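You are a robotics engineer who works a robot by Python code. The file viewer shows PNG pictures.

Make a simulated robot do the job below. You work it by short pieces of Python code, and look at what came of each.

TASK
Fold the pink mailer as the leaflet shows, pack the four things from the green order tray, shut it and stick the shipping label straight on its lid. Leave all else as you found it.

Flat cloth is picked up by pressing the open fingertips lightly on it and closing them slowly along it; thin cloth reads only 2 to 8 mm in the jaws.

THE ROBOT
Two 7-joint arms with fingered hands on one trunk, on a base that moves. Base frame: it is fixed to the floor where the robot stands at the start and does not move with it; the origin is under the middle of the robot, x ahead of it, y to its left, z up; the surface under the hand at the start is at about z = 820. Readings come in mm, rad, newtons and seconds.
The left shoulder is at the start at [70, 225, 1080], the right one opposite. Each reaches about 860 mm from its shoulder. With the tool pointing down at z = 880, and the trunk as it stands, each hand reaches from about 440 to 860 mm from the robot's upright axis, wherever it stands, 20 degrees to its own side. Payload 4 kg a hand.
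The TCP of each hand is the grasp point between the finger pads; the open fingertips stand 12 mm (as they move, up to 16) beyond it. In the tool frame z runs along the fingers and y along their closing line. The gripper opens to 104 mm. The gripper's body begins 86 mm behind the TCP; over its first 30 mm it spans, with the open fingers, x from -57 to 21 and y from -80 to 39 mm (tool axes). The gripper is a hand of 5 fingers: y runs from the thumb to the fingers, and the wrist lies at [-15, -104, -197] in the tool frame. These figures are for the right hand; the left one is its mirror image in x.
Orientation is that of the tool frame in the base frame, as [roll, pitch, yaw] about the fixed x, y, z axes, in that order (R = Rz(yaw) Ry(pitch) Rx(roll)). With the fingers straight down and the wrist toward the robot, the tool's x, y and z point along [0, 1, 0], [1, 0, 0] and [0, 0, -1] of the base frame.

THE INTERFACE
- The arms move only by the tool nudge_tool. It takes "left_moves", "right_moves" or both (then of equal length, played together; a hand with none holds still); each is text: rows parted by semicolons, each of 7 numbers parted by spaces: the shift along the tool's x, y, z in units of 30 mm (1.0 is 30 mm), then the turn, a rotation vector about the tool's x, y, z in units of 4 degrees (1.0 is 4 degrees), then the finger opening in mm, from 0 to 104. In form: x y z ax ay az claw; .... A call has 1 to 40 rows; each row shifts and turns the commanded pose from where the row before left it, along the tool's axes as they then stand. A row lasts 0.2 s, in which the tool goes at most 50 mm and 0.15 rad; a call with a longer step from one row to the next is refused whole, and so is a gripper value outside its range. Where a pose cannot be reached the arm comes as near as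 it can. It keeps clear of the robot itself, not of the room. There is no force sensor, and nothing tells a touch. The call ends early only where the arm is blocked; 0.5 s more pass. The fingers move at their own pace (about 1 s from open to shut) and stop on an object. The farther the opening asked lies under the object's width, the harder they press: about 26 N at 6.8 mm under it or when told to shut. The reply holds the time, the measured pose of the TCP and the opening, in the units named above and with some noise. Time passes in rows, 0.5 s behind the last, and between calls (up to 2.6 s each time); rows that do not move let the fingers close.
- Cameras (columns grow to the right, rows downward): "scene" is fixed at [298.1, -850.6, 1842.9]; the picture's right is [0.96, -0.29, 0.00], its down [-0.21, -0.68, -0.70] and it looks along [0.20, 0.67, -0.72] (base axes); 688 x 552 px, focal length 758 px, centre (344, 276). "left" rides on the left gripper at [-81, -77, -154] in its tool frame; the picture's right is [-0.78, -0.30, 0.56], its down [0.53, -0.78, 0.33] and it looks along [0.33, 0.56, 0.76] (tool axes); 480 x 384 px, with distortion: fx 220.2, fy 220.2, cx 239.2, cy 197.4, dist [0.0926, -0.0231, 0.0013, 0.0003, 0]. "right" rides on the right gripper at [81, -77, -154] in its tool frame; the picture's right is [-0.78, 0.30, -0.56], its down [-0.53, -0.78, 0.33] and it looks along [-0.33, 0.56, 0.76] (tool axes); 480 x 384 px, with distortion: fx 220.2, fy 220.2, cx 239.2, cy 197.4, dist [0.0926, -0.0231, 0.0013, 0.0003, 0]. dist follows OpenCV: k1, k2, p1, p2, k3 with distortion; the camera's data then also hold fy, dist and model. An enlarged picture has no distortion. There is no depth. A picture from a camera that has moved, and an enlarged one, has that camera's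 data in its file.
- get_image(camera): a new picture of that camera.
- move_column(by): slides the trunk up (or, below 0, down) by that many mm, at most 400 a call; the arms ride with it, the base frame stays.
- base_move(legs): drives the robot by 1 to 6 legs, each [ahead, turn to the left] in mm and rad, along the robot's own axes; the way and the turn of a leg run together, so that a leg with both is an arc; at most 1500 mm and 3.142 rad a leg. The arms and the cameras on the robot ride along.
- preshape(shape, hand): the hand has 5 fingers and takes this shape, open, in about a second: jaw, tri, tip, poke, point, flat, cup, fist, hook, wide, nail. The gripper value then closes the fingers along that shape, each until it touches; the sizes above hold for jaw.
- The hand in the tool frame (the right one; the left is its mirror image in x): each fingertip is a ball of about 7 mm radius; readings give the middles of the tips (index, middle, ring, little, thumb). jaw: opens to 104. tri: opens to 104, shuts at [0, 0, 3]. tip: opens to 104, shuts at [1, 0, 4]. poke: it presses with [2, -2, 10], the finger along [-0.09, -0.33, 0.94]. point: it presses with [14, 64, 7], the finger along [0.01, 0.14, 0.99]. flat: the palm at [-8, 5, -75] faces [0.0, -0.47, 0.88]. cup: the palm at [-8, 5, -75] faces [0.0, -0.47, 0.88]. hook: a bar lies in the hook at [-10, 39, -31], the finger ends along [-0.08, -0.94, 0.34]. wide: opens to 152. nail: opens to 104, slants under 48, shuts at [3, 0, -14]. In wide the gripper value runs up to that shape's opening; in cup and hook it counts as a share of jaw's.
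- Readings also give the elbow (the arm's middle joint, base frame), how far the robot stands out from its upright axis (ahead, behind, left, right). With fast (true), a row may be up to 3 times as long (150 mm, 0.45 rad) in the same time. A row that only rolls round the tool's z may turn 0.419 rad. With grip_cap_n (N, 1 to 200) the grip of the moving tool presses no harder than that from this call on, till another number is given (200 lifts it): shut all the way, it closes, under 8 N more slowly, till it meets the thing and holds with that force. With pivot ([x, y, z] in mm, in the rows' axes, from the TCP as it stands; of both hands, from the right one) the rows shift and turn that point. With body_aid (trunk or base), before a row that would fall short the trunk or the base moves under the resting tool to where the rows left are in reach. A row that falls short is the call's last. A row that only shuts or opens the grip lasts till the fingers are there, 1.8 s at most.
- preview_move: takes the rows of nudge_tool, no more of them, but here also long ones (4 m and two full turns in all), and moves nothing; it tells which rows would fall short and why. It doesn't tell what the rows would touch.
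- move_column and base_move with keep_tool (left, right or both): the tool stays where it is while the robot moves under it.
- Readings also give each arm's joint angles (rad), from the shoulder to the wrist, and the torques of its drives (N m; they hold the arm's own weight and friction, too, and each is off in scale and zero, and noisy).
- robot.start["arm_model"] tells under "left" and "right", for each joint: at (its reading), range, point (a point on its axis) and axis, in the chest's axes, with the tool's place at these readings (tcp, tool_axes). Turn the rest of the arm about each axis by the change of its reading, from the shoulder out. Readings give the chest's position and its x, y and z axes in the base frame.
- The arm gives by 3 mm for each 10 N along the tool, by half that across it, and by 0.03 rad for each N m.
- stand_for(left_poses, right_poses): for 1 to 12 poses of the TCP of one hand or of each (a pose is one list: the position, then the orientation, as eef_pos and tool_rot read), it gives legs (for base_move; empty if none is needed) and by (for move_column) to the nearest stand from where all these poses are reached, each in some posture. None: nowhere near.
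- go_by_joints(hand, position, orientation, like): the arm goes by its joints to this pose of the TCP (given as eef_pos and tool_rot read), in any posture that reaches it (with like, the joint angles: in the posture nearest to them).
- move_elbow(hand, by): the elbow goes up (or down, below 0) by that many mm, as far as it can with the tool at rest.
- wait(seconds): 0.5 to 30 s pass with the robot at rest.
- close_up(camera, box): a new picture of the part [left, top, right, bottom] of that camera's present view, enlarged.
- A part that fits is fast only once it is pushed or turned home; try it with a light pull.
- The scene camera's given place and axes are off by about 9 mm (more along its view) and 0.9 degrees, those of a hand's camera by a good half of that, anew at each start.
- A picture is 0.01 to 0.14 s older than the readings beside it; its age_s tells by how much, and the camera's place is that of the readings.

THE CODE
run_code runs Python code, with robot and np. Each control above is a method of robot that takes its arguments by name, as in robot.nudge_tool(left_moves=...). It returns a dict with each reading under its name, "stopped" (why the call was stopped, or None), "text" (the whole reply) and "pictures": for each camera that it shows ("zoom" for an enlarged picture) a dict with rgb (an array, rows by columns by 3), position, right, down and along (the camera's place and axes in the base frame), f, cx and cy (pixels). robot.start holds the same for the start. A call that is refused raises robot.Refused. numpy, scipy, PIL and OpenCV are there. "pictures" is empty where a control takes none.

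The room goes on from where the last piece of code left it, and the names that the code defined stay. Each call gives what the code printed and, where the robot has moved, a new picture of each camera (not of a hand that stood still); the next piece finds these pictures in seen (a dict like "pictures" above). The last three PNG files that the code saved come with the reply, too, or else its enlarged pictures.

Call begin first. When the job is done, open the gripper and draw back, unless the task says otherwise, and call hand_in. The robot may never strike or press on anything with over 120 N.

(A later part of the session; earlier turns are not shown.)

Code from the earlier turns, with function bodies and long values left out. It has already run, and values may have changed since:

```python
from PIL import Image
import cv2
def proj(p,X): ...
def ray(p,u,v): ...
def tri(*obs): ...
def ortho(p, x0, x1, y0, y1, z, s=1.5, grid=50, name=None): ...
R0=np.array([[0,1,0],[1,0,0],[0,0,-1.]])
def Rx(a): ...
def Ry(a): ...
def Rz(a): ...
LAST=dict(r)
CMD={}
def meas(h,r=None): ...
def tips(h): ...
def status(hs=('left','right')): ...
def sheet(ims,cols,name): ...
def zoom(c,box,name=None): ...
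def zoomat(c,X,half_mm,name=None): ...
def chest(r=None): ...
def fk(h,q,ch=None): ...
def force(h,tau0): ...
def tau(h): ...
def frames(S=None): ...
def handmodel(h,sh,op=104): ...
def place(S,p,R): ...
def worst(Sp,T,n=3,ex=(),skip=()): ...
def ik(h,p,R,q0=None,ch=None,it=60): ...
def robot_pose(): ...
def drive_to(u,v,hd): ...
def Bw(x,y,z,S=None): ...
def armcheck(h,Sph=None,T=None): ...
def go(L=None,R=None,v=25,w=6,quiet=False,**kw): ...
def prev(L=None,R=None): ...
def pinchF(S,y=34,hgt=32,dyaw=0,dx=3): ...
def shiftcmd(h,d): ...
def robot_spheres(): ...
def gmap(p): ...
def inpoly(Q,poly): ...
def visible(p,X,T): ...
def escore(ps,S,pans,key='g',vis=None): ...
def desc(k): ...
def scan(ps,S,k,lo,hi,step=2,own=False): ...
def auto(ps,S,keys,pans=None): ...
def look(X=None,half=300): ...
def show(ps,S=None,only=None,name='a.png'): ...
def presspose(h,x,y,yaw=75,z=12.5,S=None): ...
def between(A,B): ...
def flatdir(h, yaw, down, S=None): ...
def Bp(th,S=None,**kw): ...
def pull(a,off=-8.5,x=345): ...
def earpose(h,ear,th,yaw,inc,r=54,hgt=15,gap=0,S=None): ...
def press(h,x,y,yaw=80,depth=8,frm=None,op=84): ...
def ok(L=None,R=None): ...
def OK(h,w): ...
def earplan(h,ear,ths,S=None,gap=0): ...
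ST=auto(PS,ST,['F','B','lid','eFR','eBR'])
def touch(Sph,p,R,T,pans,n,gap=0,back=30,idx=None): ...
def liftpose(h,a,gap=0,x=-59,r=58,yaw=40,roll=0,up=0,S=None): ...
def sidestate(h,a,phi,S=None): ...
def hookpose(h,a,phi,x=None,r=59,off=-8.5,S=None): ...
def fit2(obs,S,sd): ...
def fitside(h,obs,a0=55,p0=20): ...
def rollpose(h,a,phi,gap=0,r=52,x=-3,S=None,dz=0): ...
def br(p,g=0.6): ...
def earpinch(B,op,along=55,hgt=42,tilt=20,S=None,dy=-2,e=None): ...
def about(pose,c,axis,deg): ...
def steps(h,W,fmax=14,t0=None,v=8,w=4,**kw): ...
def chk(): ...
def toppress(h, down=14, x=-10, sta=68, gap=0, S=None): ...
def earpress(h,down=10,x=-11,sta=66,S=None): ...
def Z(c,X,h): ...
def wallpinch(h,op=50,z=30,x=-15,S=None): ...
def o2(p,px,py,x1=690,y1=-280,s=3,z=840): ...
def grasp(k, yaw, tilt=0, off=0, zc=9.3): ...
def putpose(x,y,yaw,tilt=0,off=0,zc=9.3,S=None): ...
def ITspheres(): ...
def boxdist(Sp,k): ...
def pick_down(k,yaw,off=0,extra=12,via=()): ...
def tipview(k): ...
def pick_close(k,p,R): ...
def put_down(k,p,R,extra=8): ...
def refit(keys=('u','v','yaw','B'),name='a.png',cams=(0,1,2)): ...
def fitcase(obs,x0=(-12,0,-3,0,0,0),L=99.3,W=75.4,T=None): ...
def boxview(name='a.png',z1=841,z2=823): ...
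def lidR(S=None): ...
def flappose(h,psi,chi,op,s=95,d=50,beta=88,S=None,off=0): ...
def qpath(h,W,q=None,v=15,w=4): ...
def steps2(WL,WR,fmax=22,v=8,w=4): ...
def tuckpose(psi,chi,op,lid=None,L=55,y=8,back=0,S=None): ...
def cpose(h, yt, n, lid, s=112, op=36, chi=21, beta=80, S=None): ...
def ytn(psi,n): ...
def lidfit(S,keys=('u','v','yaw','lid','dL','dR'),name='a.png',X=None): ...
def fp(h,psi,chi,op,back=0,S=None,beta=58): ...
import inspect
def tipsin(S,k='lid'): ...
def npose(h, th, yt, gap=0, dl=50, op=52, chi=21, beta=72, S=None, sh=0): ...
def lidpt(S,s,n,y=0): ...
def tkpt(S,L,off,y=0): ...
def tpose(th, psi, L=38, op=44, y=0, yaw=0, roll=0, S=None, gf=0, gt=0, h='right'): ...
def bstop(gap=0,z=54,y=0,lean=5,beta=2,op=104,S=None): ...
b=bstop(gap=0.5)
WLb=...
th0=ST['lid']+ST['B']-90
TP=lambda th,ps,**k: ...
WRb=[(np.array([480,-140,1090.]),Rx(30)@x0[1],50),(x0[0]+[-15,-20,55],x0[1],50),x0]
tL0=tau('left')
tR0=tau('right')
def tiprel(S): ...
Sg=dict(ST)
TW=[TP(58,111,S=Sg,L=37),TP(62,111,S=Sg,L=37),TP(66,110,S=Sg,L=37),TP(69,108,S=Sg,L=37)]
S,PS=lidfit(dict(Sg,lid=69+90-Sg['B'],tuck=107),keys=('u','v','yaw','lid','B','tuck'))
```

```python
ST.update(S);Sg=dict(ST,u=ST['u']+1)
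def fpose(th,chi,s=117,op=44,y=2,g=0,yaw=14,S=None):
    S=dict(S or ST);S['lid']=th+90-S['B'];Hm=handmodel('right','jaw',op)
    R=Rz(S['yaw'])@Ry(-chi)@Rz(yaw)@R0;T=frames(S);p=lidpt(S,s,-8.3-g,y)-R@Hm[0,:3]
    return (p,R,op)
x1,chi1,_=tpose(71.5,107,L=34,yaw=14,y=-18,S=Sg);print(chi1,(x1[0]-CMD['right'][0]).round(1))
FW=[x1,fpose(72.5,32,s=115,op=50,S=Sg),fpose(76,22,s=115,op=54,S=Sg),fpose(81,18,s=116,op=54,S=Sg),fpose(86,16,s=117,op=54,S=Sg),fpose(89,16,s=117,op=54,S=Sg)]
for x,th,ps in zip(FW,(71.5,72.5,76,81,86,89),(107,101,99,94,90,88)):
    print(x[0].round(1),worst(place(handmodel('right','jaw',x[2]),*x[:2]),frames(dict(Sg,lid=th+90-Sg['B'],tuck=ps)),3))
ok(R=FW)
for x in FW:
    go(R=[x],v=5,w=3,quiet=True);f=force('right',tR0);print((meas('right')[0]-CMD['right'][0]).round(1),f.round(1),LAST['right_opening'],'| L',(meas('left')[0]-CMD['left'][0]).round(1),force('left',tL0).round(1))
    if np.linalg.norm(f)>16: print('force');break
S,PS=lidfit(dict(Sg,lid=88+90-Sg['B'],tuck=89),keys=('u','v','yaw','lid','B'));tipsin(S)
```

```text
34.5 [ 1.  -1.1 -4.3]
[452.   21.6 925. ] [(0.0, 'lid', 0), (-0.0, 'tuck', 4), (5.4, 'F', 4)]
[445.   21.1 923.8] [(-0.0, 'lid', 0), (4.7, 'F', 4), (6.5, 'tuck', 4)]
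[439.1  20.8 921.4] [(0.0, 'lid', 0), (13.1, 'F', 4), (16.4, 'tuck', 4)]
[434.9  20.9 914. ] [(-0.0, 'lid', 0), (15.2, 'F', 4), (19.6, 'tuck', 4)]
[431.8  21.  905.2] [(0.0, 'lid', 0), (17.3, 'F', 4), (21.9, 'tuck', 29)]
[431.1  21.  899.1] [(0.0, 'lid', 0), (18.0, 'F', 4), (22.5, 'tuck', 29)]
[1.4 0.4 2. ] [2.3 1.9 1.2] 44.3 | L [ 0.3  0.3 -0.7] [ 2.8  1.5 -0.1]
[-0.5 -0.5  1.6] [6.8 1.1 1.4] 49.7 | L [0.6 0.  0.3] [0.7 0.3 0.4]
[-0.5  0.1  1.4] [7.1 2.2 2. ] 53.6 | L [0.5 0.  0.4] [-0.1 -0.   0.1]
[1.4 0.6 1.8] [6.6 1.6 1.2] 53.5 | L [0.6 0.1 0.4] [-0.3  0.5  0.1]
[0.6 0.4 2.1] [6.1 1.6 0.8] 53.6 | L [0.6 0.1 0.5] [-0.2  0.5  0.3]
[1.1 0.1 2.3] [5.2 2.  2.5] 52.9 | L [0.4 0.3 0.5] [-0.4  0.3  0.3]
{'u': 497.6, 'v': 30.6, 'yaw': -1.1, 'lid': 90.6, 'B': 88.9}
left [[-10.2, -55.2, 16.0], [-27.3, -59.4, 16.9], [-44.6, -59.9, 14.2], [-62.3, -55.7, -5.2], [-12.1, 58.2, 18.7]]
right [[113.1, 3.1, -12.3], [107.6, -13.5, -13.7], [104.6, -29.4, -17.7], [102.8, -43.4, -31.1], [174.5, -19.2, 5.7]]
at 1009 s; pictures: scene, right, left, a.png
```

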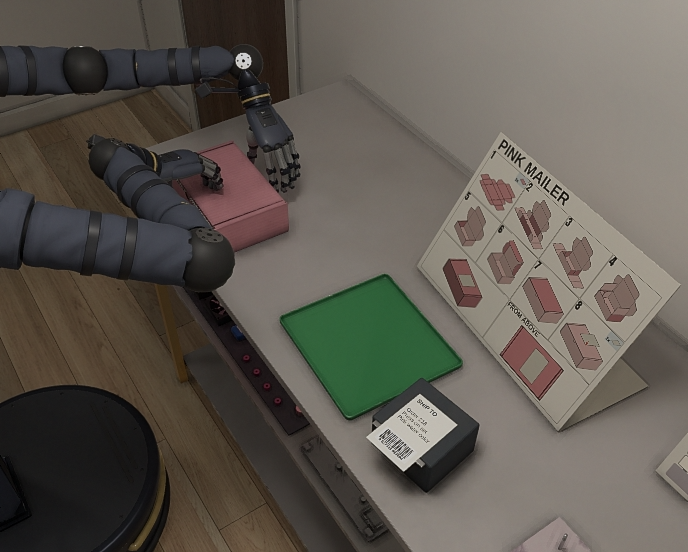

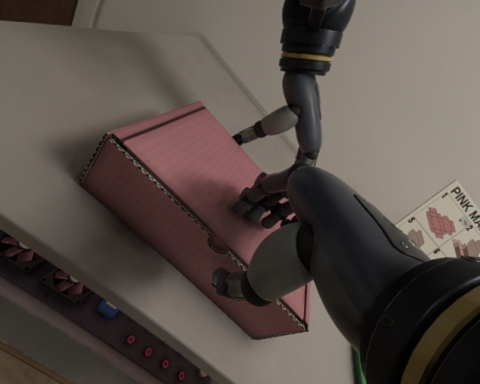

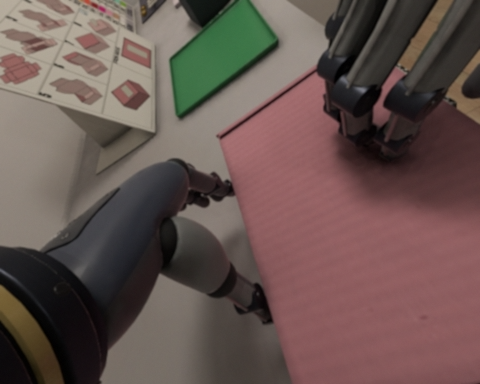

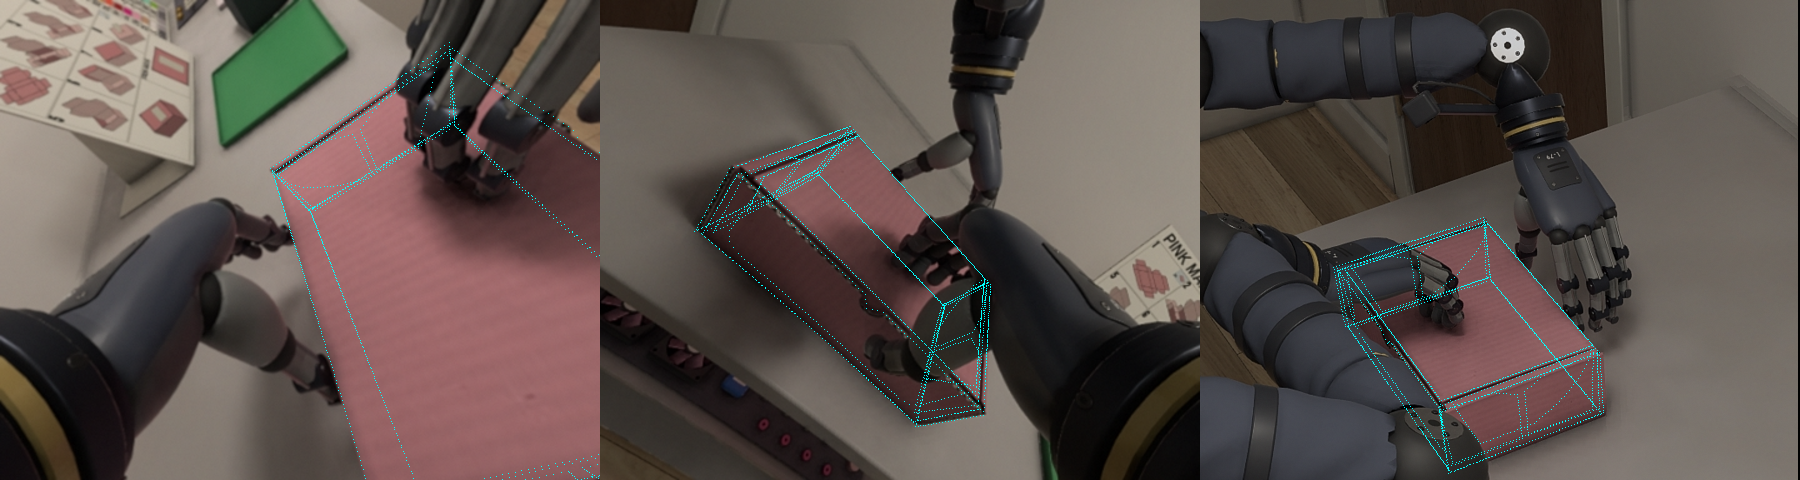

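```python
ST.update(S);ST['tuck']=88
tR1=tau('right');p0,R_=CMD['right']
for dz in(2,4,5.5,7):
    go(R=[(p0-[0,0,dz],R_,54)],v=3,quiet=True);f=force('right',tR1);print(dz,(meas('right')[0]).round(1),f.round(1),(tips('right')[0]).round(1))
    if f[2]>5: break
robot.wait(seconds=4)
S,PS=lidfit(ST,keys=('u','v','yaw','lid','B'),name='b.png')
go(R=[(p0+[0,0,30],R_,54)],v=6,quiet=True);robot.wait(seconds=2)
S,PS=lidfit(S,keys=('u','v','yaw','lid','B'))
sheet([Z('right',Bw(-76,70,70),60),Z('right',Bw(-76,-70,70),70),Z('scene',Bw(-50,-110,70),60)],3,'c.png')
```

```text
2 [431.4  21.1 898. ] [-1.2  0.3 -1.5] [462.   33.3 902.2]
4 [432.   21.1 897.3] [ 1.7  0.3 -2.2] [464.2  34.  902.4]
5.5 [430.2  21.1 896.2] [ 0.3  0.7 -1.4] [462.   34.3 901.3]
7 [432.1  20.9 895. ] [-0.6 -1.5  1.1] [463.9  34.1 900.2]
{'u': 497.0, 'v': 31.0, 'yaw': -1.1, 'lid': 93.6, 'B': 88.5}
{'u': 498.1, 'v': 31.1, 'yaw': -1.2, 'lid': 92.2, 'B': 89.2}
at 1019 s; pictures: scene, right, b.png, a.png, c.png
```

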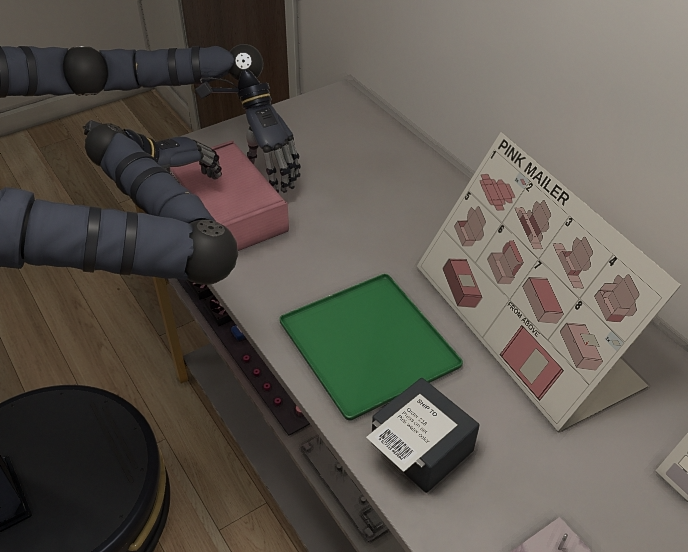

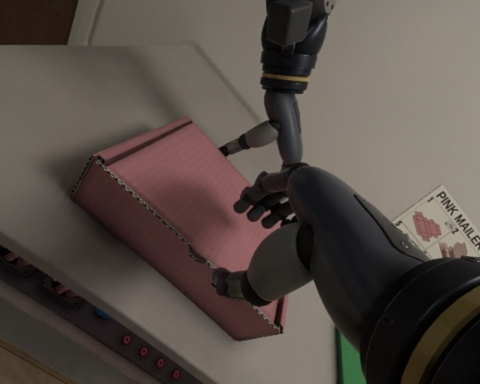

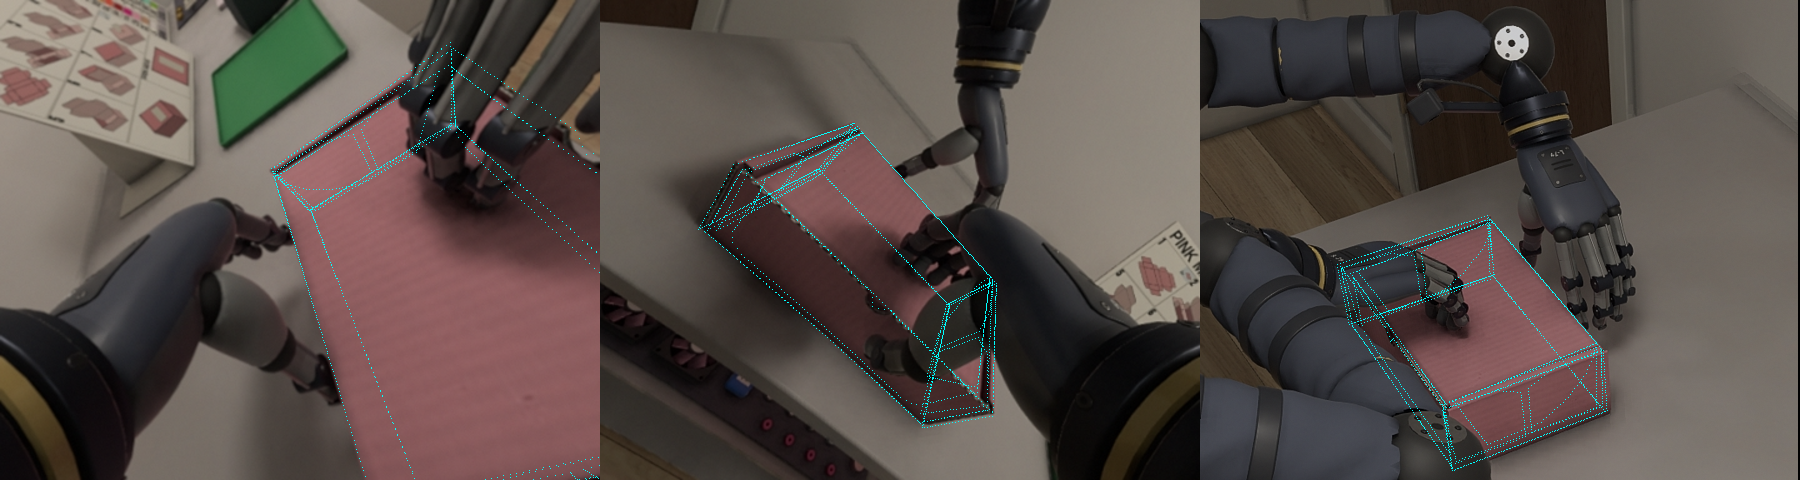

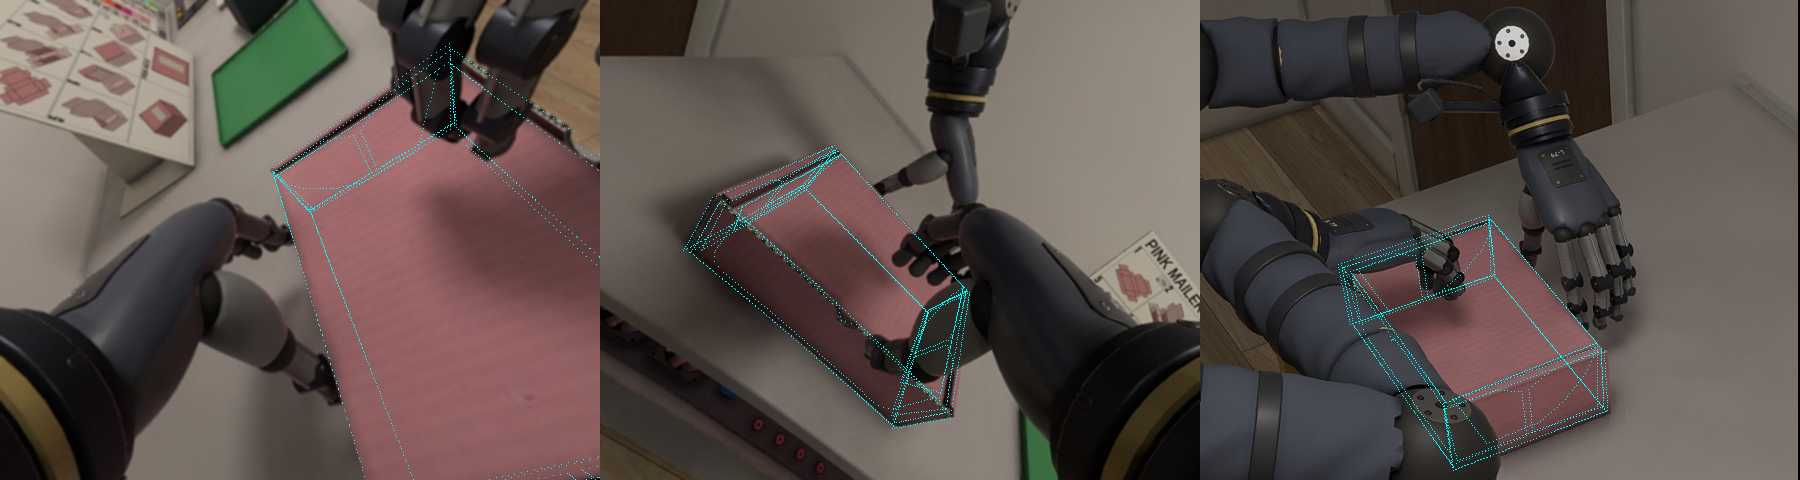

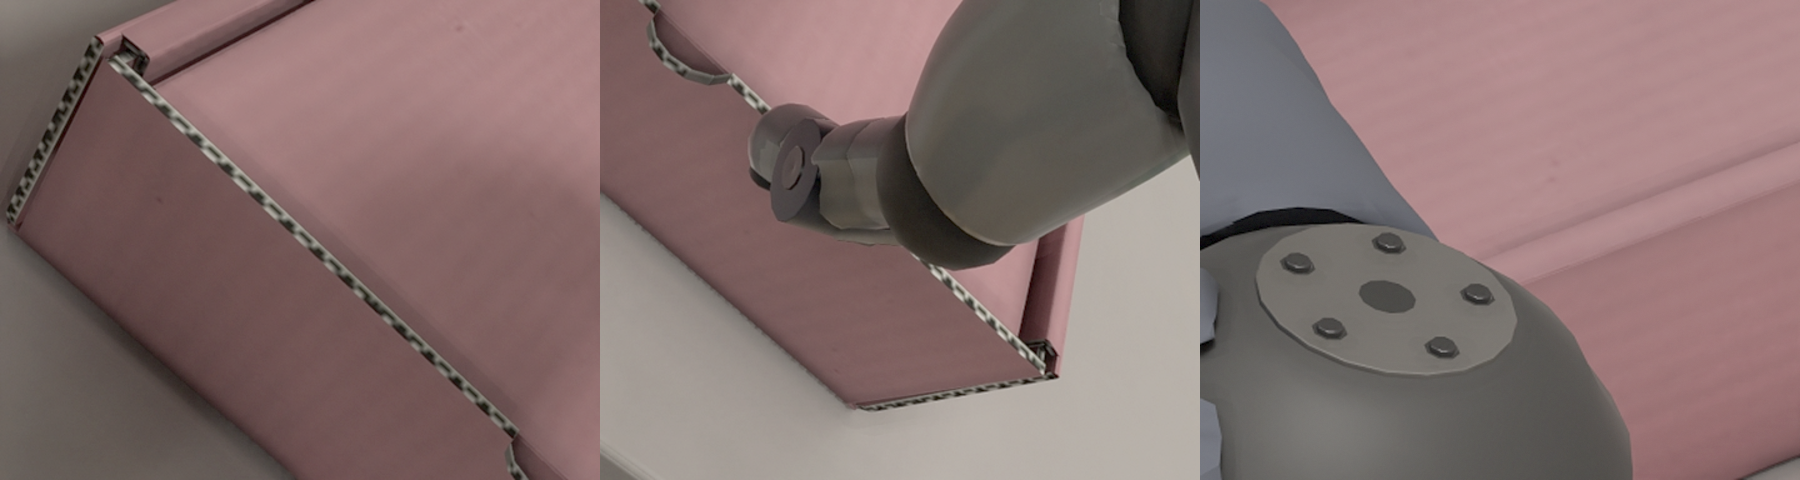

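```python
ST.update(S)
WL=[(b[0]+[8,0,0],b[1],104),(b[0]+[8,10,60],b[1],104),(b[0]+[-10,90,120],Rx(-10)@b[1],80),(np.array([500,270,1040.]),Rx(-30)@Rz(-45)@R0,60)]
WR=[(CMD['right'][0]+[0,-10,60],CMD['right'][1],54),(np.array([470,-180,1030.]),Rx(20)@Ry(-15)@R0,54)]
ok(L=WL);ok(R=WR);go(L=WL,v=18,w=5,quiet=True);go(R=WR,v=18,w=5)
PS=look(Bw(0,0,50),220);S=auto(PS,ST,['u','v','yaw','lid','B','F']);show(PS,S,name='a.png')
p1=zoom('scene',[350,365,490,500]);p2=zoom('scene',[480,295,650,425])
sheet([br(p1) if 0 else Image.fromarray(p1['rgb']),Image.fromarray(p2['rgb'])],2,'b.png')
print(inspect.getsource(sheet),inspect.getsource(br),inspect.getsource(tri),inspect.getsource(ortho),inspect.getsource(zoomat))
```

```text
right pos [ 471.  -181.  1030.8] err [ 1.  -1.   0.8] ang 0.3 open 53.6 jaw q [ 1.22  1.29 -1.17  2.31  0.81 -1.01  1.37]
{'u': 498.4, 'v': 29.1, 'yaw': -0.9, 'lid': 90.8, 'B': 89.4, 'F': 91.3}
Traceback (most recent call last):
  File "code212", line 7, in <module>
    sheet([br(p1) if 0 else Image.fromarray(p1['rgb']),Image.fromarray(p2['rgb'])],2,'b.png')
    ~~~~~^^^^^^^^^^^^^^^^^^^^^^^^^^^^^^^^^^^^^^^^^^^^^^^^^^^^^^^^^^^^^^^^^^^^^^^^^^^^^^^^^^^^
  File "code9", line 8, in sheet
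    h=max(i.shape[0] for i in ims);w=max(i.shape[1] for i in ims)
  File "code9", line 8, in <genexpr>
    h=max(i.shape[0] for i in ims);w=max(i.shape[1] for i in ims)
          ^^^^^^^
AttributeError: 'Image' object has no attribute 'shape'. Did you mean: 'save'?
at 1027 s; pictures: scene, right, left, a.png
```

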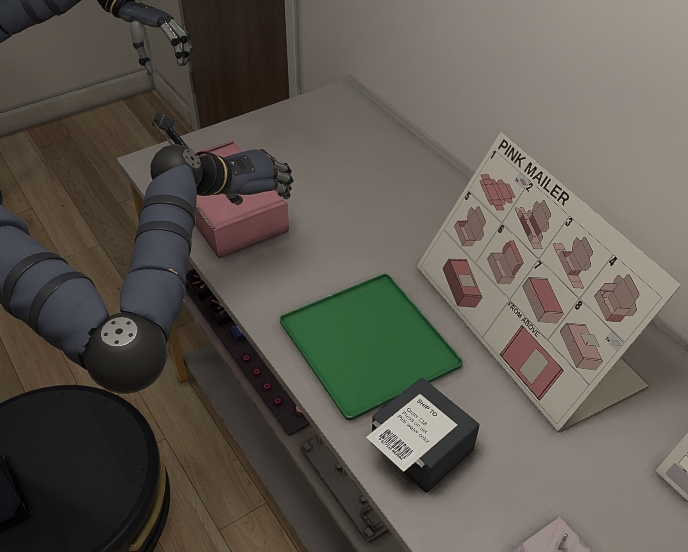

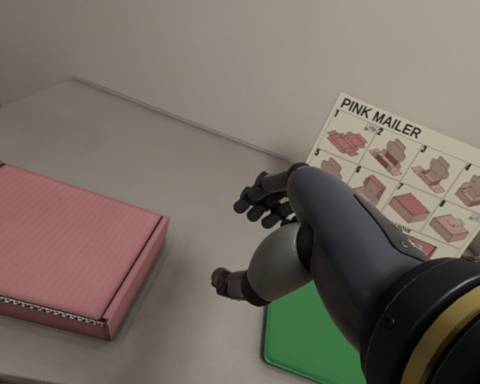

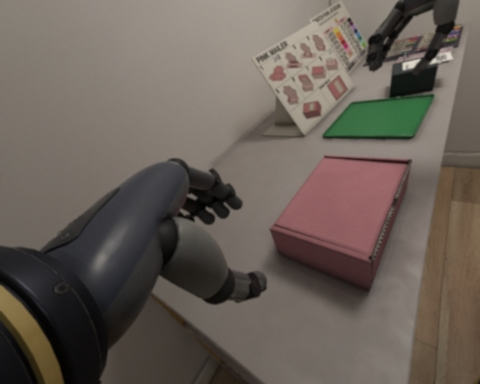

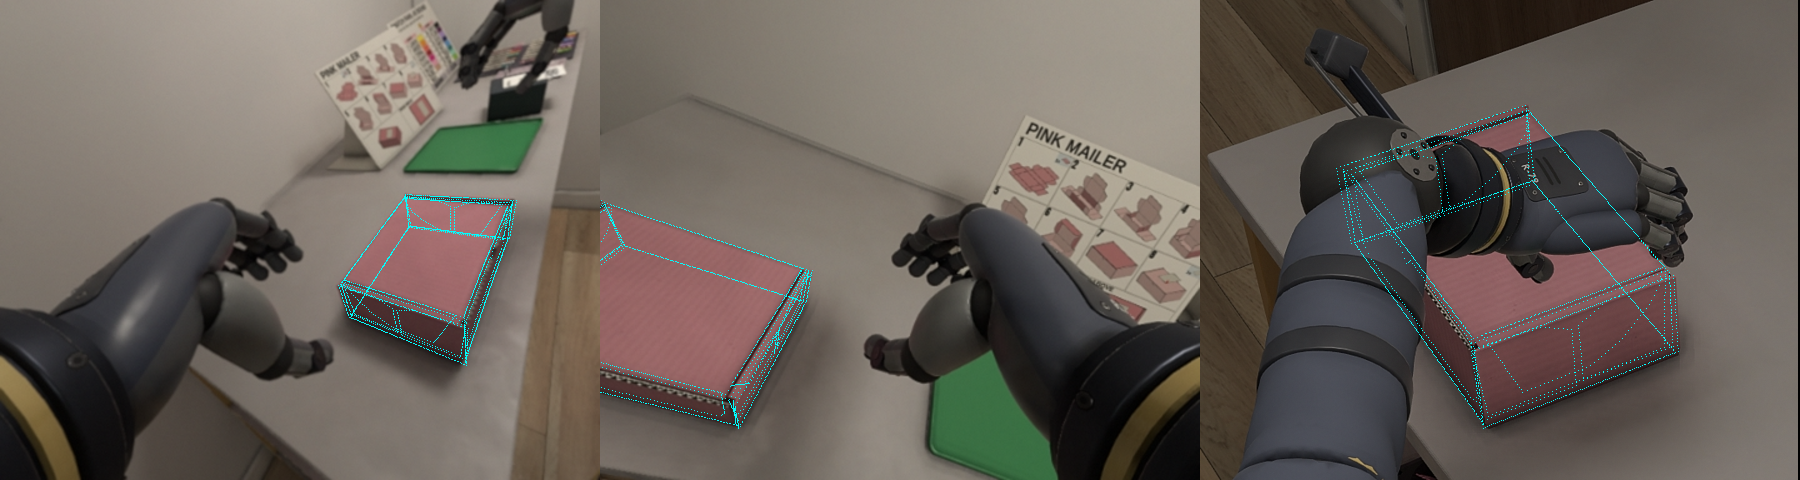

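```python
ST.update(S)
p3=zoom('scene',[540,300,650,388]);p2=zoom('scene',[480,310,590,410])
sheet([p1['rgb']],1,'a.png');sheet([p2['rgb'],p3['rgb']],2,'b.png')
print(p1['rgb'].shape)
```

```text
(552, 688, 3)
at 1027 s; pictures: a.png, b.png
```

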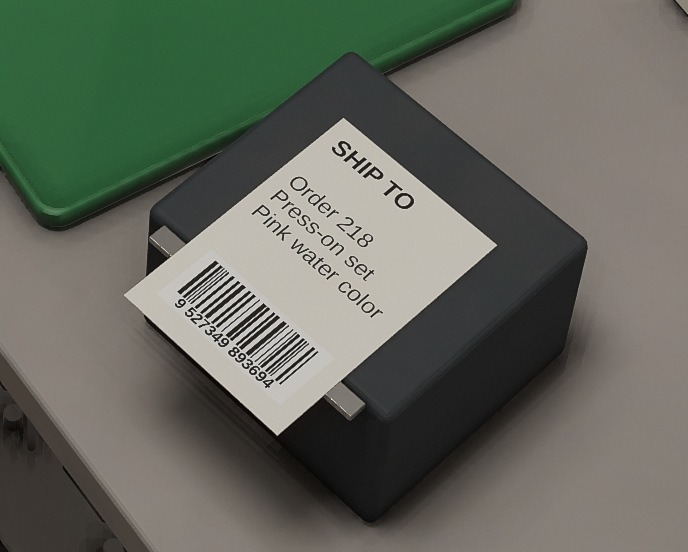

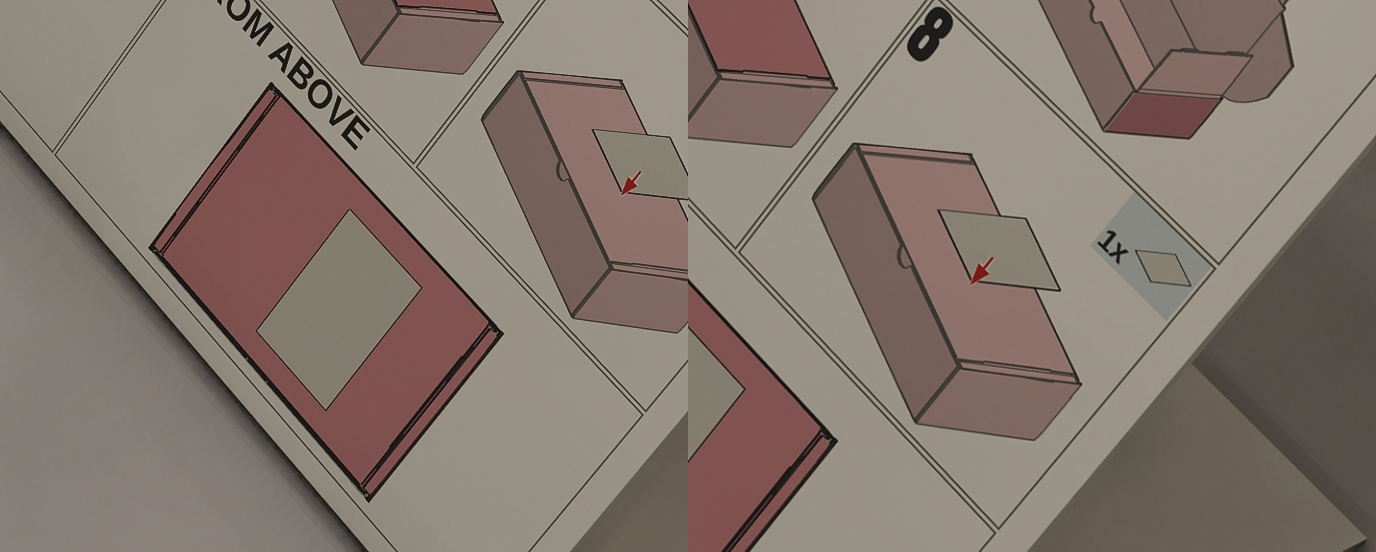

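```python
src=np.float32([[271,83],[503,333],[369,501],[149,247]]);dst=np.float32([[78,121],[78,-121],[-78,-121],[-78,121]])
Hh=cv2.getPerspectiveTransform(src,dst);lab=cv2.perspectiveTransform(np.float32([[[349,209],[422,288],[326,410],[256,331]]]),Hh)[0];print(lab.round(1),lab.mean(0))
M_=cv2.getPerspectiveTransform(src,np.float32([[60,60],[60+726,60],[60+726,60+468],[60,60+468]]))
Image.fromarray(cv2.warpPerspective(br(p2)['rgb'],M_,(846,588))).save('a.png')
LC=[(343.5,118),(497,244.5),(278,435.5),(124,295)]
def onz(p,u,v,z):
    o,d=ray(p,u,v);return o+d*(z-o[2])/d[2]
for z in(890,900,910):
    Q=np.array([onz(p1,u,v,z) for u,v in LC]);print(z,Q[:,:2].round(1).tolist(),[round(float(np.linalg.norm(Q[i]-Q[(i+1)%4])),1) for i in range(4)])
print([onz(p1,u,v,820.3).round(1) for u,v in((370,522),(565,353))])
pz=zoomat('left',[470,-600,900],110);sheet([br(pz)['rgb']],1,'b.png')
```

```text
[[ 56.8  17.9]
 [ 57.  -57.9]
 [-57.3 -57.6]
 [-57.9  17.7]] [ -0.37  -19.986]
890 [[525.4, -593.5], [539.2, -668.0], [427.1, -688.7], [413.4, -613.9]] [75.7, 114.0, 76.1, 113.8]
900 [[520.4, -599.0], [534.0, -672.6], [423.2, -693.1], [409.6, -619.1]] [74.9, 112.8, 75.3, 112.6]
910 [[515.5, -604.4], [528.9, -677.2], [419.2, -697.6], [405.8, -624.3]] [74.1, 111.6, 74.5, 111.4]
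[array([ 462.2, -704.1,  820.3]), array([ 566.4, -687.3,  820.3])]
at 1027 s; pictures: a.png, b.png
```

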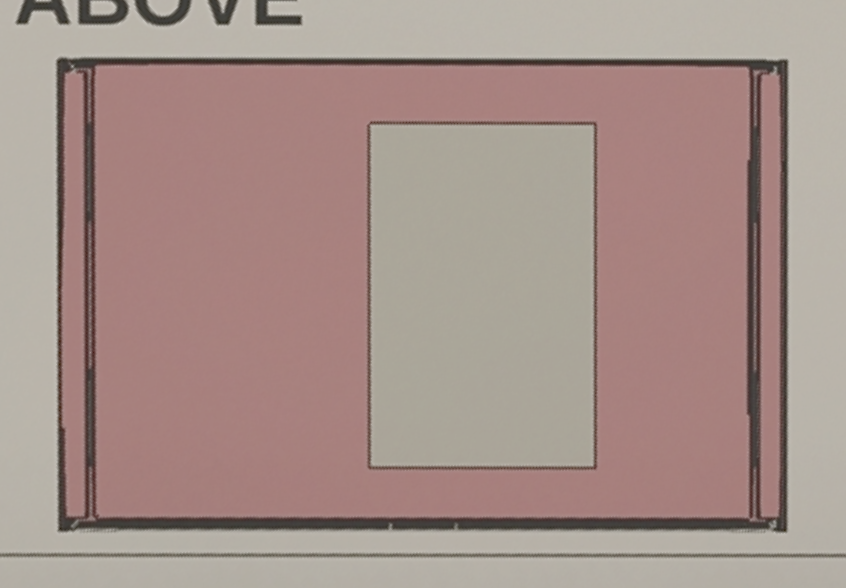

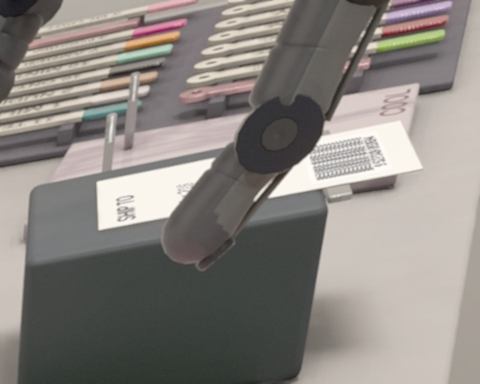

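```python
Q=np.array([onz(p1,u,v,890.5) for u,v in LC]);lc=Q.mean(0);ax=(Q[0]+Q[1]-Q[2]-Q[3]);ax/=np.linalg.norm(ax);lyaw=np.degrees(np.arctan2(ax[1],ax[0]));near=(Q[2]+Q[3])/2
print(lc.round(1),lyaw,near.round(1))
cp,cR=chest();print(cp,fk('right',LAST['right_joint angles'])[2].round(0).tolist())
for du in(0,-70,-150):
  for dz in(0,-80):
    ch=(cp+[du,0,dz],cR);out=[]
    for gam in(10,):
        R=Rz(lyaw)@Ry(-(90-gam))@R0
        for bk in(0,60):
            q,e,m,P=ik('right',near+ax*(8-bk),R,ch=ch,it=100);out.append((q.round(2).tolist(),round(float(e),1),round(float(m),2)))
    R=Ry(-70)@R0;q,e,m,P=ik('right',np.array([450,9,915.]),R,ch=ch,it=100);out.append((q.round(2).tolist(),round(float(e),1),round(float(m),2)))
    print(du,dz,*out,sep='\n   ')
```

```text
[ 476.1 -641.3  890.5] 10.386811247783928 [ 420.1 -651.5  890.5]
[ -44.121   33.525 1177.6  ] [[27.0, -121.0, 1178.0], [28.0, -191.0, 1178.0], [55.0, -285.0, 1168.0], [138.0, -501.0, 1147.0], [207.0, -428.0, 1157.0], [318.0, -250.0, 1179.0], [361.0, -238.0, 1147.0]]
0
   0
   ([2.97, 2.28, -2.57, 0.4, -0.38, 1.5, 1.09], 213.5, 0.0)
   ([2.97, 2.26, -2.53, 0.34, -0.38, 1.61, 1.1], 161.3, 0.0)
   ([0.67, 0.44, -1.64, 1.92, -1.22, -1.61, 1.68], 0.0, 0.4)
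0
   -80
   ([2.97, 2.24, -2.57, 0.75, -0.2, 1.26, 1.16], 80.2, 0.0)
   ([2.94, 2.24, -2.51, 0.79, -0.14, 1.32, 1.17], 0.0, 0.03)
   ([0.79, 0.46, -1.6, 2.13, -1.1, -1.65, 1.49], 0.0, 0.36)
-70
   0
   ([2.97, 2.26, -2.57, 0.33, -0.5, 1.45, 1.09], 340.5, 0.0)
   ([2.97, 2.27, -2.55, 0.43, -0.43, 1.49, 1.13], 216.7, 0.0)
   ([0.75, 0.42, -1.57, 1.76, -1.13, -1.48, 1.78], 0.0, 0.53)
-70
   -80
   ([2.97, 2.23, -2.57, 0.65, -0.35, 1.23, 1.18], 219.0, 0.0)
   ([2.97, 2.21, -2.57, 0.65, -0.25, 1.3, 1.17], 128.2, 0.0)
   ([0.87, 0.45, -1.53, 1.96, -0.98, -1.51, 1.6], 0.0, 0.5)
-150
   0
   ([2.97, 2.28, -2.57, 0.43, -0.62, 1.33, 1.17], 419.5, 0.0)
   ([2.97, 2.23, -2.57, 0.26, -0.57, 1.47, 1.11], 398.1, 0.0)
   ([0.83, 0.35, -1.5, 1.51, -1.07, -1.32, 1.89], 0.0, 0.69)
-150
   -80
   ([2.97, 2.23, -2.57, 0.58, -0.52, 1.18, 1.23], 363.5, 0.0)
   ([2.97, 2.21, -2.57, 0.56, -0.42, 1.26, 1.21], 280.9, 0.0)
   ([0.94, 0.4, -1.46, 1.71, -0.91, -1.34, 1.72], 0.0, 0.67)
at 1027 s; pictures: none, as the robot has not moved
```

```python
def chest_at(u,v,hd,z):
    (a,b_),h0=robot_pose();cp,cR=chest();Qr=Rz(hd-h0);return (np.array([u,v,z])+Qr@(cp-[a,b_,cp[2]]),Qr@cR)
qp=np.array([0.87,0.45,-1.53,1.96,-0.98,-1.51,1.6])
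for (u,v,hd,z) in((-100,-300,0,1178),(-100,-300,0,1100),(-130,-330,0,1100),(-150,-380,0,1100),(-150,-380,0,1178),(-120,-300,15,1100),(-170,-470,0,1100)):
    ch=chest_at(u,v,hd,z);out=[];q=qp
    for gam,bk,up in((10,0,0),(10,60,0),(20,30,120)):
        R=Rz(lyaw)@Ry(-(90-gam))@R0
        q,e,m,P=ik('right',near+ax*(8-bk)+[0,0,up],R,q,ch=ch,it=100);out.append((q.round(2).tolist(),round(float(e),1),round(float(m),2),P[3].round(0).tolist()))
    print(u,v,hd,z,*out,sep='\n   ')
print([k for k in LAST])
```

```text
-100
   -300
   0
   1178
   ([0.68, 1.16, -1.64, 1.61, -1.64, -1.4, 2.79], 0.0, 0.21, [60.0, -820.0, 1060.0])
   ([0.63, 1.26, -1.73, 1.72, -1.67, -1.52, 2.77], 0.0, 0.23, [35.0, -833.0, 1079.0])
   ([0.83, 1.57, -1.57, 2.13, -1.44, -1.03, 2.66], 0.0, 0.35, [-19.0, -855.0, 1165.0])
-100
   -300
   0
   1100
   ([0.76, 1.33, -1.59, 1.85, -1.58, -1.27, 2.72], 0.0, 0.28, [34.0, -841.0, 1028.0])
   ([0.71, 1.44, -1.67, 1.96, -1.64, -1.39, 2.72], 0.0, 0.28, [5.0, -850.0, 1052.0])
   ([0.97, 1.71, -1.48, 2.26, -1.29, -0.85, 2.61], 0.0, 0.25, [-55.0, -854.0, 1117.0])
-130
   -330
   0
   1100
   ([0.77, 1.23, -1.54, 1.82, -1.54, -1.21, 2.65], 0.0, 0.35, [28.0, -859.0, 1008.0])
   ([0.73, 1.35, -1.63, 1.95, -1.59, -1.32, 2.64], 0.0, 0.36, [-3.0, -873.0, 1031.0])
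   ([0.97, 1.58, -1.43, 2.24, -1.15, -0.83, 2.44], 0.0, 0.27, [-47.0, -885.0, 1092.0])
-150
   -380
   0
   1100
   ([0.79, 1.1, -1.51, 1.82, -1.48, -1.18, 2.51], 0.0, 0.49, [35.0, -891.0, 984.0])
   ([0.74, 1.23, -1.59, 1.97, -1.52, -1.29, 2.49], 0.0, 0.51, [4.0, -909.0, 1004.0])
   ([0.97, 1.41, -1.38, 2.26, -0.98, -0.88, 2.2], 0.0, 0.26, [-22.0, -928.0, 1062.0])
-150
   -380
   0
   1178
   ([0.7, 0.97, -1.56, 1.58, -1.58, -1.28, 2.63], 0.0, 0.37, [48.0, -865.0, 1022.0])
   ([0.65, 1.07, -1.63, 1.73, -1.61, -1.39, 2.59], 0.0, 0.41, [21.0, -886.0, 1038.0])
   ([0.85, 1.31, -1.49, 2.12, -1.22, -1.0, 2.34], 0.0, 0.39, [-4.0, -919.0, 1112.0])
-120
   -300
   15
   1100
   ([0.67, 1.57, -1.73, 1.89, -1.49, -1.55, 2.79], 0.0, 0.22, [97.0, -816.0, 1083.0])
   ([0.61, 1.65, -1.82, 1.98, -1.56, -1.69, 2.78], 0.0, 0.22, [81.0, -821.0, 1102.0])
   ([0.94, 2.06, -1.67, 2.29, -1.39, -1.04, 2.81], 0.0, 0.2, [-28.0, -819.0, 1179.0])
-170
   -470
   0
   1100
   ([0.8, 0.88, -1.5, 1.81, -1.38, -1.17, 2.29], 0.0, 0.7, [60.0, -938.0, 945.0])
   ([0.75, 0.99, -1.56, 1.98, -1.43, -1.27, 2.24], 0.0, 0.53, [31.0, -961.0, 957.0])
   ([0.97, 1.1, -1.34, 2.26, -0.8, -1.01, 1.86], 0.0, 0.26, [36.0, -981.0, 1010.0])
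['stopped', 'text', 'clock', 'left_eef_pos', 'left_tool_rot', 'left_opening', 'left_shape', 'left_fingertips', 'left_joint angles', 'left_joint torques', 'left_elbow', 'right_eef_pos', 'right_tool_rot', 'right_opening', 'right_shape', 'right_fingertips', 'right_joint angles', 'right_joint torques', 'right_elbow', 'trunk travel left (down, up)', 'robot x, y, heading', 'stands out', 'chest position', 'chest axes', 'pictures', "left joints allow a turn about the tool's z of", "right joints allow a turn about the tool's z of", 'left hand out of reach, approached as far as the arm can']
at 1027 s; pictures: none, as the robot has not moved
```

```python
go([(np.array([470,230,1060.]),CMD['left'][1],40)],[(np.array([480,-160,1060.]),CMD['right'][1],40)],v=18,quiet=True)
drive_to(-150,-400,0)
status();print(chest()[0])
```

```text
[] None [-149.657 -393.784] 0.5292971612284606
left pos [ 363.6 -202.5 1060.7] err [0. 0. 0.] ang 0.0 open 38.5 jaw q [ 0.83  1.07 -0.59  1.88  1.84 -1.   -0.12]
right pos [ 371.6 -592.1 1060.8] err [0. 0. 0.] ang 0.0 open 39.7 jaw q [ 1.29  1.19 -1.13  2.28  0.88 -1.13  1.36]
[-151.214 -397.085 1177.1  ]
at 1039 s; pictures: scene, right, left
```

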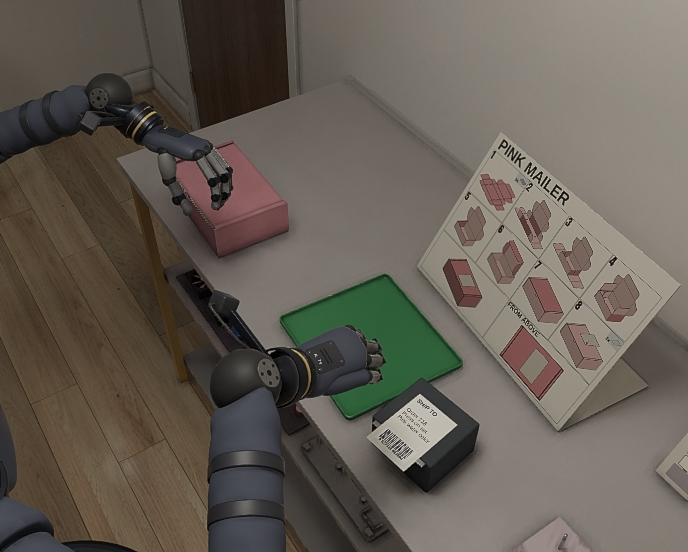

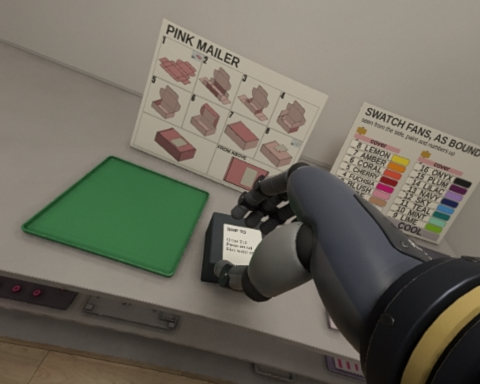

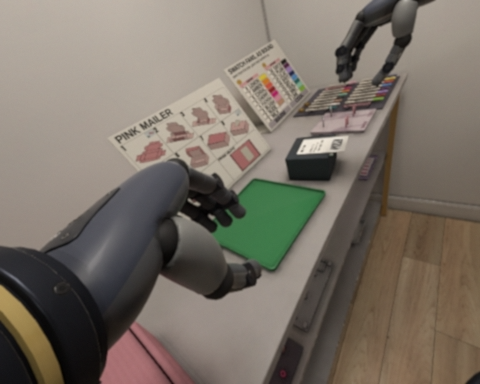

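```python
WL=[(np.array([400,-420,990.]),Rx(-45)@Rz(-45)@R0,40)]
WR=[(np.array([400,-725,1000.]),Rz(10)@Ry(-25)@R0,40)]
ok(WL,WR);go(WL,WR,v=18,w=5)
def labviews(Q,cams=('left','right','scene'),half=85,name='a.png'):
    ps=[zoomat(c,Q.mean(0),half) for c in cams];ims=[]
    for p in ps:
        im=p['rgb'].copy()
        for uv in proj(p,Q): cv2.circle(im,(int(round(uv[0])),int(round(uv[1]))),5,(255,0,0),1)
        ims.append(im)
    sheet(ims,len(ims),name);return ps
LP=labviews(Q)
```

```text
left pos [ 397.5 -420.9  988.1] err [-2.5 -0.9 -1.9] ang 0.6 open 38.5 jaw q [ 0.78  0.57 -0.85  1.78  1.36 -0.62  0.14]
right pos [ 400.1 -726.  1000.9] err [ 0.1 -1.   0.9] ang 0.1 open 39.7 jaw q [ 1.1   1.47 -1.22  2.13  0.68 -0.62  0.93]
at 1043 s; pictures: scene, right, left
```

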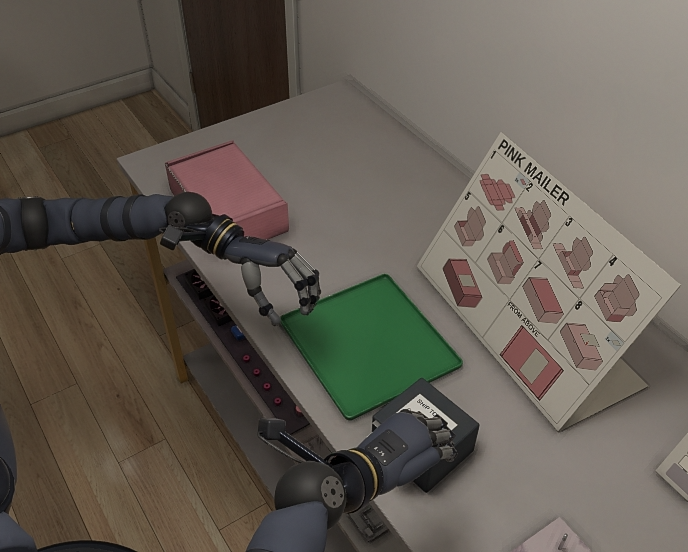

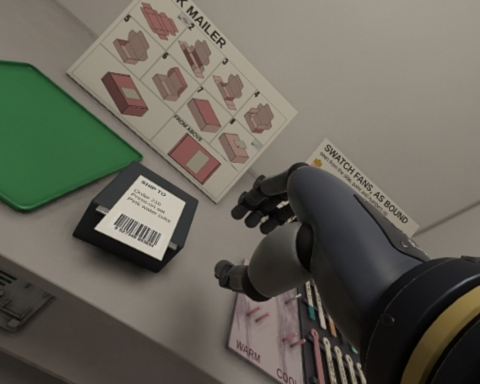

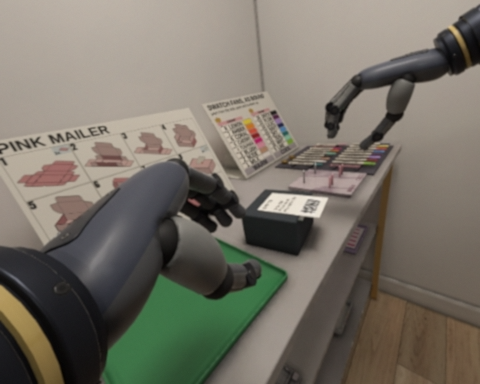

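```python
def edgefit(p,Q,r=9,n=40,skip=(),thr=12):
    # refine each projected edge of a bright quad; returns list of (edge,uv) samples
    g=cv2.GaussianBlur(p['rgb'].astype(np.float32)[...,1],(0,0),1.0);uv=proj(p,Q);c=uv.mean(0);out=[]
    from scipy.ndimage import map_coordinates as mc
    for k in range(4):
        if k in skip: continue
        a,b_=uv[k],uv[(k+1)%4];t=(b_-a)/np.linalg.norm(b_-a);nn=np.array([t[1],-t[0]]);nn*=np.sign(nn@(a-c))
        for f in np.linspace(.06,.94,n):
            x=a+(b_-a)*f;s=np.arange(-r,r+.01,.25);P=x+s[:,None]*nn
            if P.min()<2 or (P[:,0]>g.shape[1]-3).any() or (P[:,1]>g.shape[0]-3).any(): continue
            v=mc(g,[P[:,1],P[:,0]],order=1);d=v[:-8]-v[8:];i=d.argmax()
            if d[i]>thr and v[i]>0.75*np.percentile(v,90): out.append((k,x+s[i+4]*nn))
    return out
def labQ(x):
    R=Rz(x[3])@Ry(x[4])@Rx(x[5]);return x[:3]+np.array([[57,38,0],[57,-38,0],[-57,-38,0],[-57,38,0.]])@R.T
from scipy.optimize import least_squares
def labfit(ps,x,free=(0,1,2,3),rs=(14,6,3),skip=(),name='a.png'):
    x=np.array(x,float);free=list(free)
    for r in rs:
        E=[edgefit(p,labQ(x),r,skip=skip) for p in ps]
        def res(y):
            z=x.copy();z[free]=y;o=[]
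            for p,e in zip(ps,E):
                uv=proj(p,labQ(z))
                for k,q in e:
                    t=uv[(k+1)%4]-uv[k];o.append((t[0]*(q-uv[k])[1]-t[1]*(q-uv[k])[0])/np.linalg.norm(t))
            return np.array(o)
        s=least_squares(res,x[free],loss='cauchy',f_scale=max(r/4,.8));x[free]=s.x
    print('label',x.round(1),'n',[len(e) for e in E],'med res %.2f'%np.median(abs(s.fun)))
    if name:
        ims=[]
        for p in ps:
            im=cv2.resize(p['rgb'],(600,480));k=600/p['rgb'].shape[1]
            for uv in proj(p,labQ(x)): cv2.circle(im,(int(round(uv[0]*k)),int(round(uv[1]*k))),5,(255,0,0),1)
            ims.append(im)
        sheet(ims,min(3,len(ims)),name)
    return x
xl=np.r_[lc,lyaw,0,0]
for ps in([LP[0]],[LP[1]],[p1]): labfit(ps,xl,name=None)
xl2=labfit(LP[:2],xl,free=range(6),name=None)
xl=labfit(LP[:2],xl)
```

```text
label [ 470.1 -647.6  892.5   10.3    0.     0. ] n [160] med res 0.25
label [ 471.9 -645.4  895.5   10.2    0.     0. ] n [160] med res 0.19
label [ 475.5 -641.4  891.3   10.3    0.     0. ] n [160] med res 0.01
label [ 473.5 -645.   893.7   10.4   -0.4   -0.1] n [80, 160] med res 0.37
label [ 473.3 -645.1  893.7   10.3    0.     0. ] n [80, 160] med res 0.35
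at 1043 s; pictures: a.png
```

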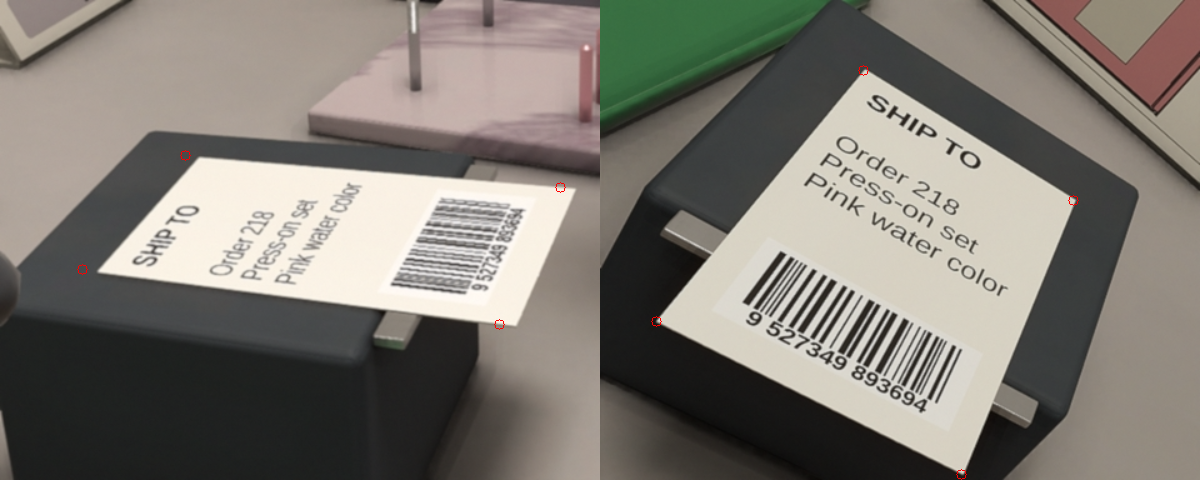

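```python
xl=np.array([472.5,-645.5,893,10.3,0,0]);ax=Rz(10.3)[:,0];near=xl[:3]-57*ax
Rk=Rz(10.3)@Ry(-82)@R0
def pk(d,op=36,dz=0): return (near+ax*d+[0,0,dz]-Rk@[0,-0.5,3.5],Rk,op)
WR=[(np.array([380,-690,1000.]),Rz(10)@Ry(-55)@R0,36),pk(-45,dz=40),pk(-40),pk(-16)]
for qq in qpath('right',WR): print(qq)
for x in WR+[pk(11)]:
    Sp=place(handmodel('right','jaw',36),*x[:2]);print(worst(Sp,frames(),1))
ok(R=WR);go(R=WR[:3],v=16,w=5,quiet=True);go(R=WR[3:],v=8)
print(tips('right').round(1))
LP=[zoomat(c,near+ax*15,60) for c in('left','right','scene')]
ims=[]
for p in LP:
    im=cv2.resize(br(p,.75)['rgb'],(600,480));k=600/p['rgb'].shape[1]
    for uv in proj(p,labQ(xl)): cv2.circle(im,(int(uv[0]*k),int(uv[1]*k)),5,(255,0,0),1)
    for uv in proj(p,tips('right')): cv2.circle(im,(int(uv[0]*k),int(uv[1]*k)),3,(0,255,255),1)
    ims.append(im)
sheet(ims,3,'a.png')
```

```text
(array([ 0.85,  1.47, -1.39,  2.25, -0.87, -0.78,  2.14]), np.float64(0.0), np.float64(0.26), np.float64(0.23))
(array([ 0.66,  1.13, -1.58,  1.87, -1.59, -1.37,  2.5 ]), np.float64(0.0), np.float64(0.5), np.float64(0.16))
(array([ 0.64,  1.04, -1.61,  1.72, -1.62, -1.42,  2.56]), np.float64(0.0), np.float64(0.44), np.float64(0.05))
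(array([ 0.67,  1.  , -1.6 ,  1.67, -1.6 , -1.38,  2.57]), np.float64(0.0), np.float64(0.43), np.float64(0.03))
[(151.7, 'table', 4)]
[(83.3, 'table', 4)]
[(43.4, 'table', 4)]
[(39.9, 'table', 58)]
[(37.0, 'table', 56)]
right pos [ 396.2 -659.3  894.3] err [-1.2 -0.2  0.3] ang 0.1 open 36.9 jaw q [ 0.56  1.   -1.45  1.66 -1.66 -1.32  2.58]
[[ 402.1 -651.4  919.3]
 [ 405.  -668.6  918.2]
 [ 404.6 -686.1  920. ]
 [ 395.4 -701.9  923.3]
 [ 396.  -659.1  868.5]]
at 1047 s; pictures: scene, right, a.png
```

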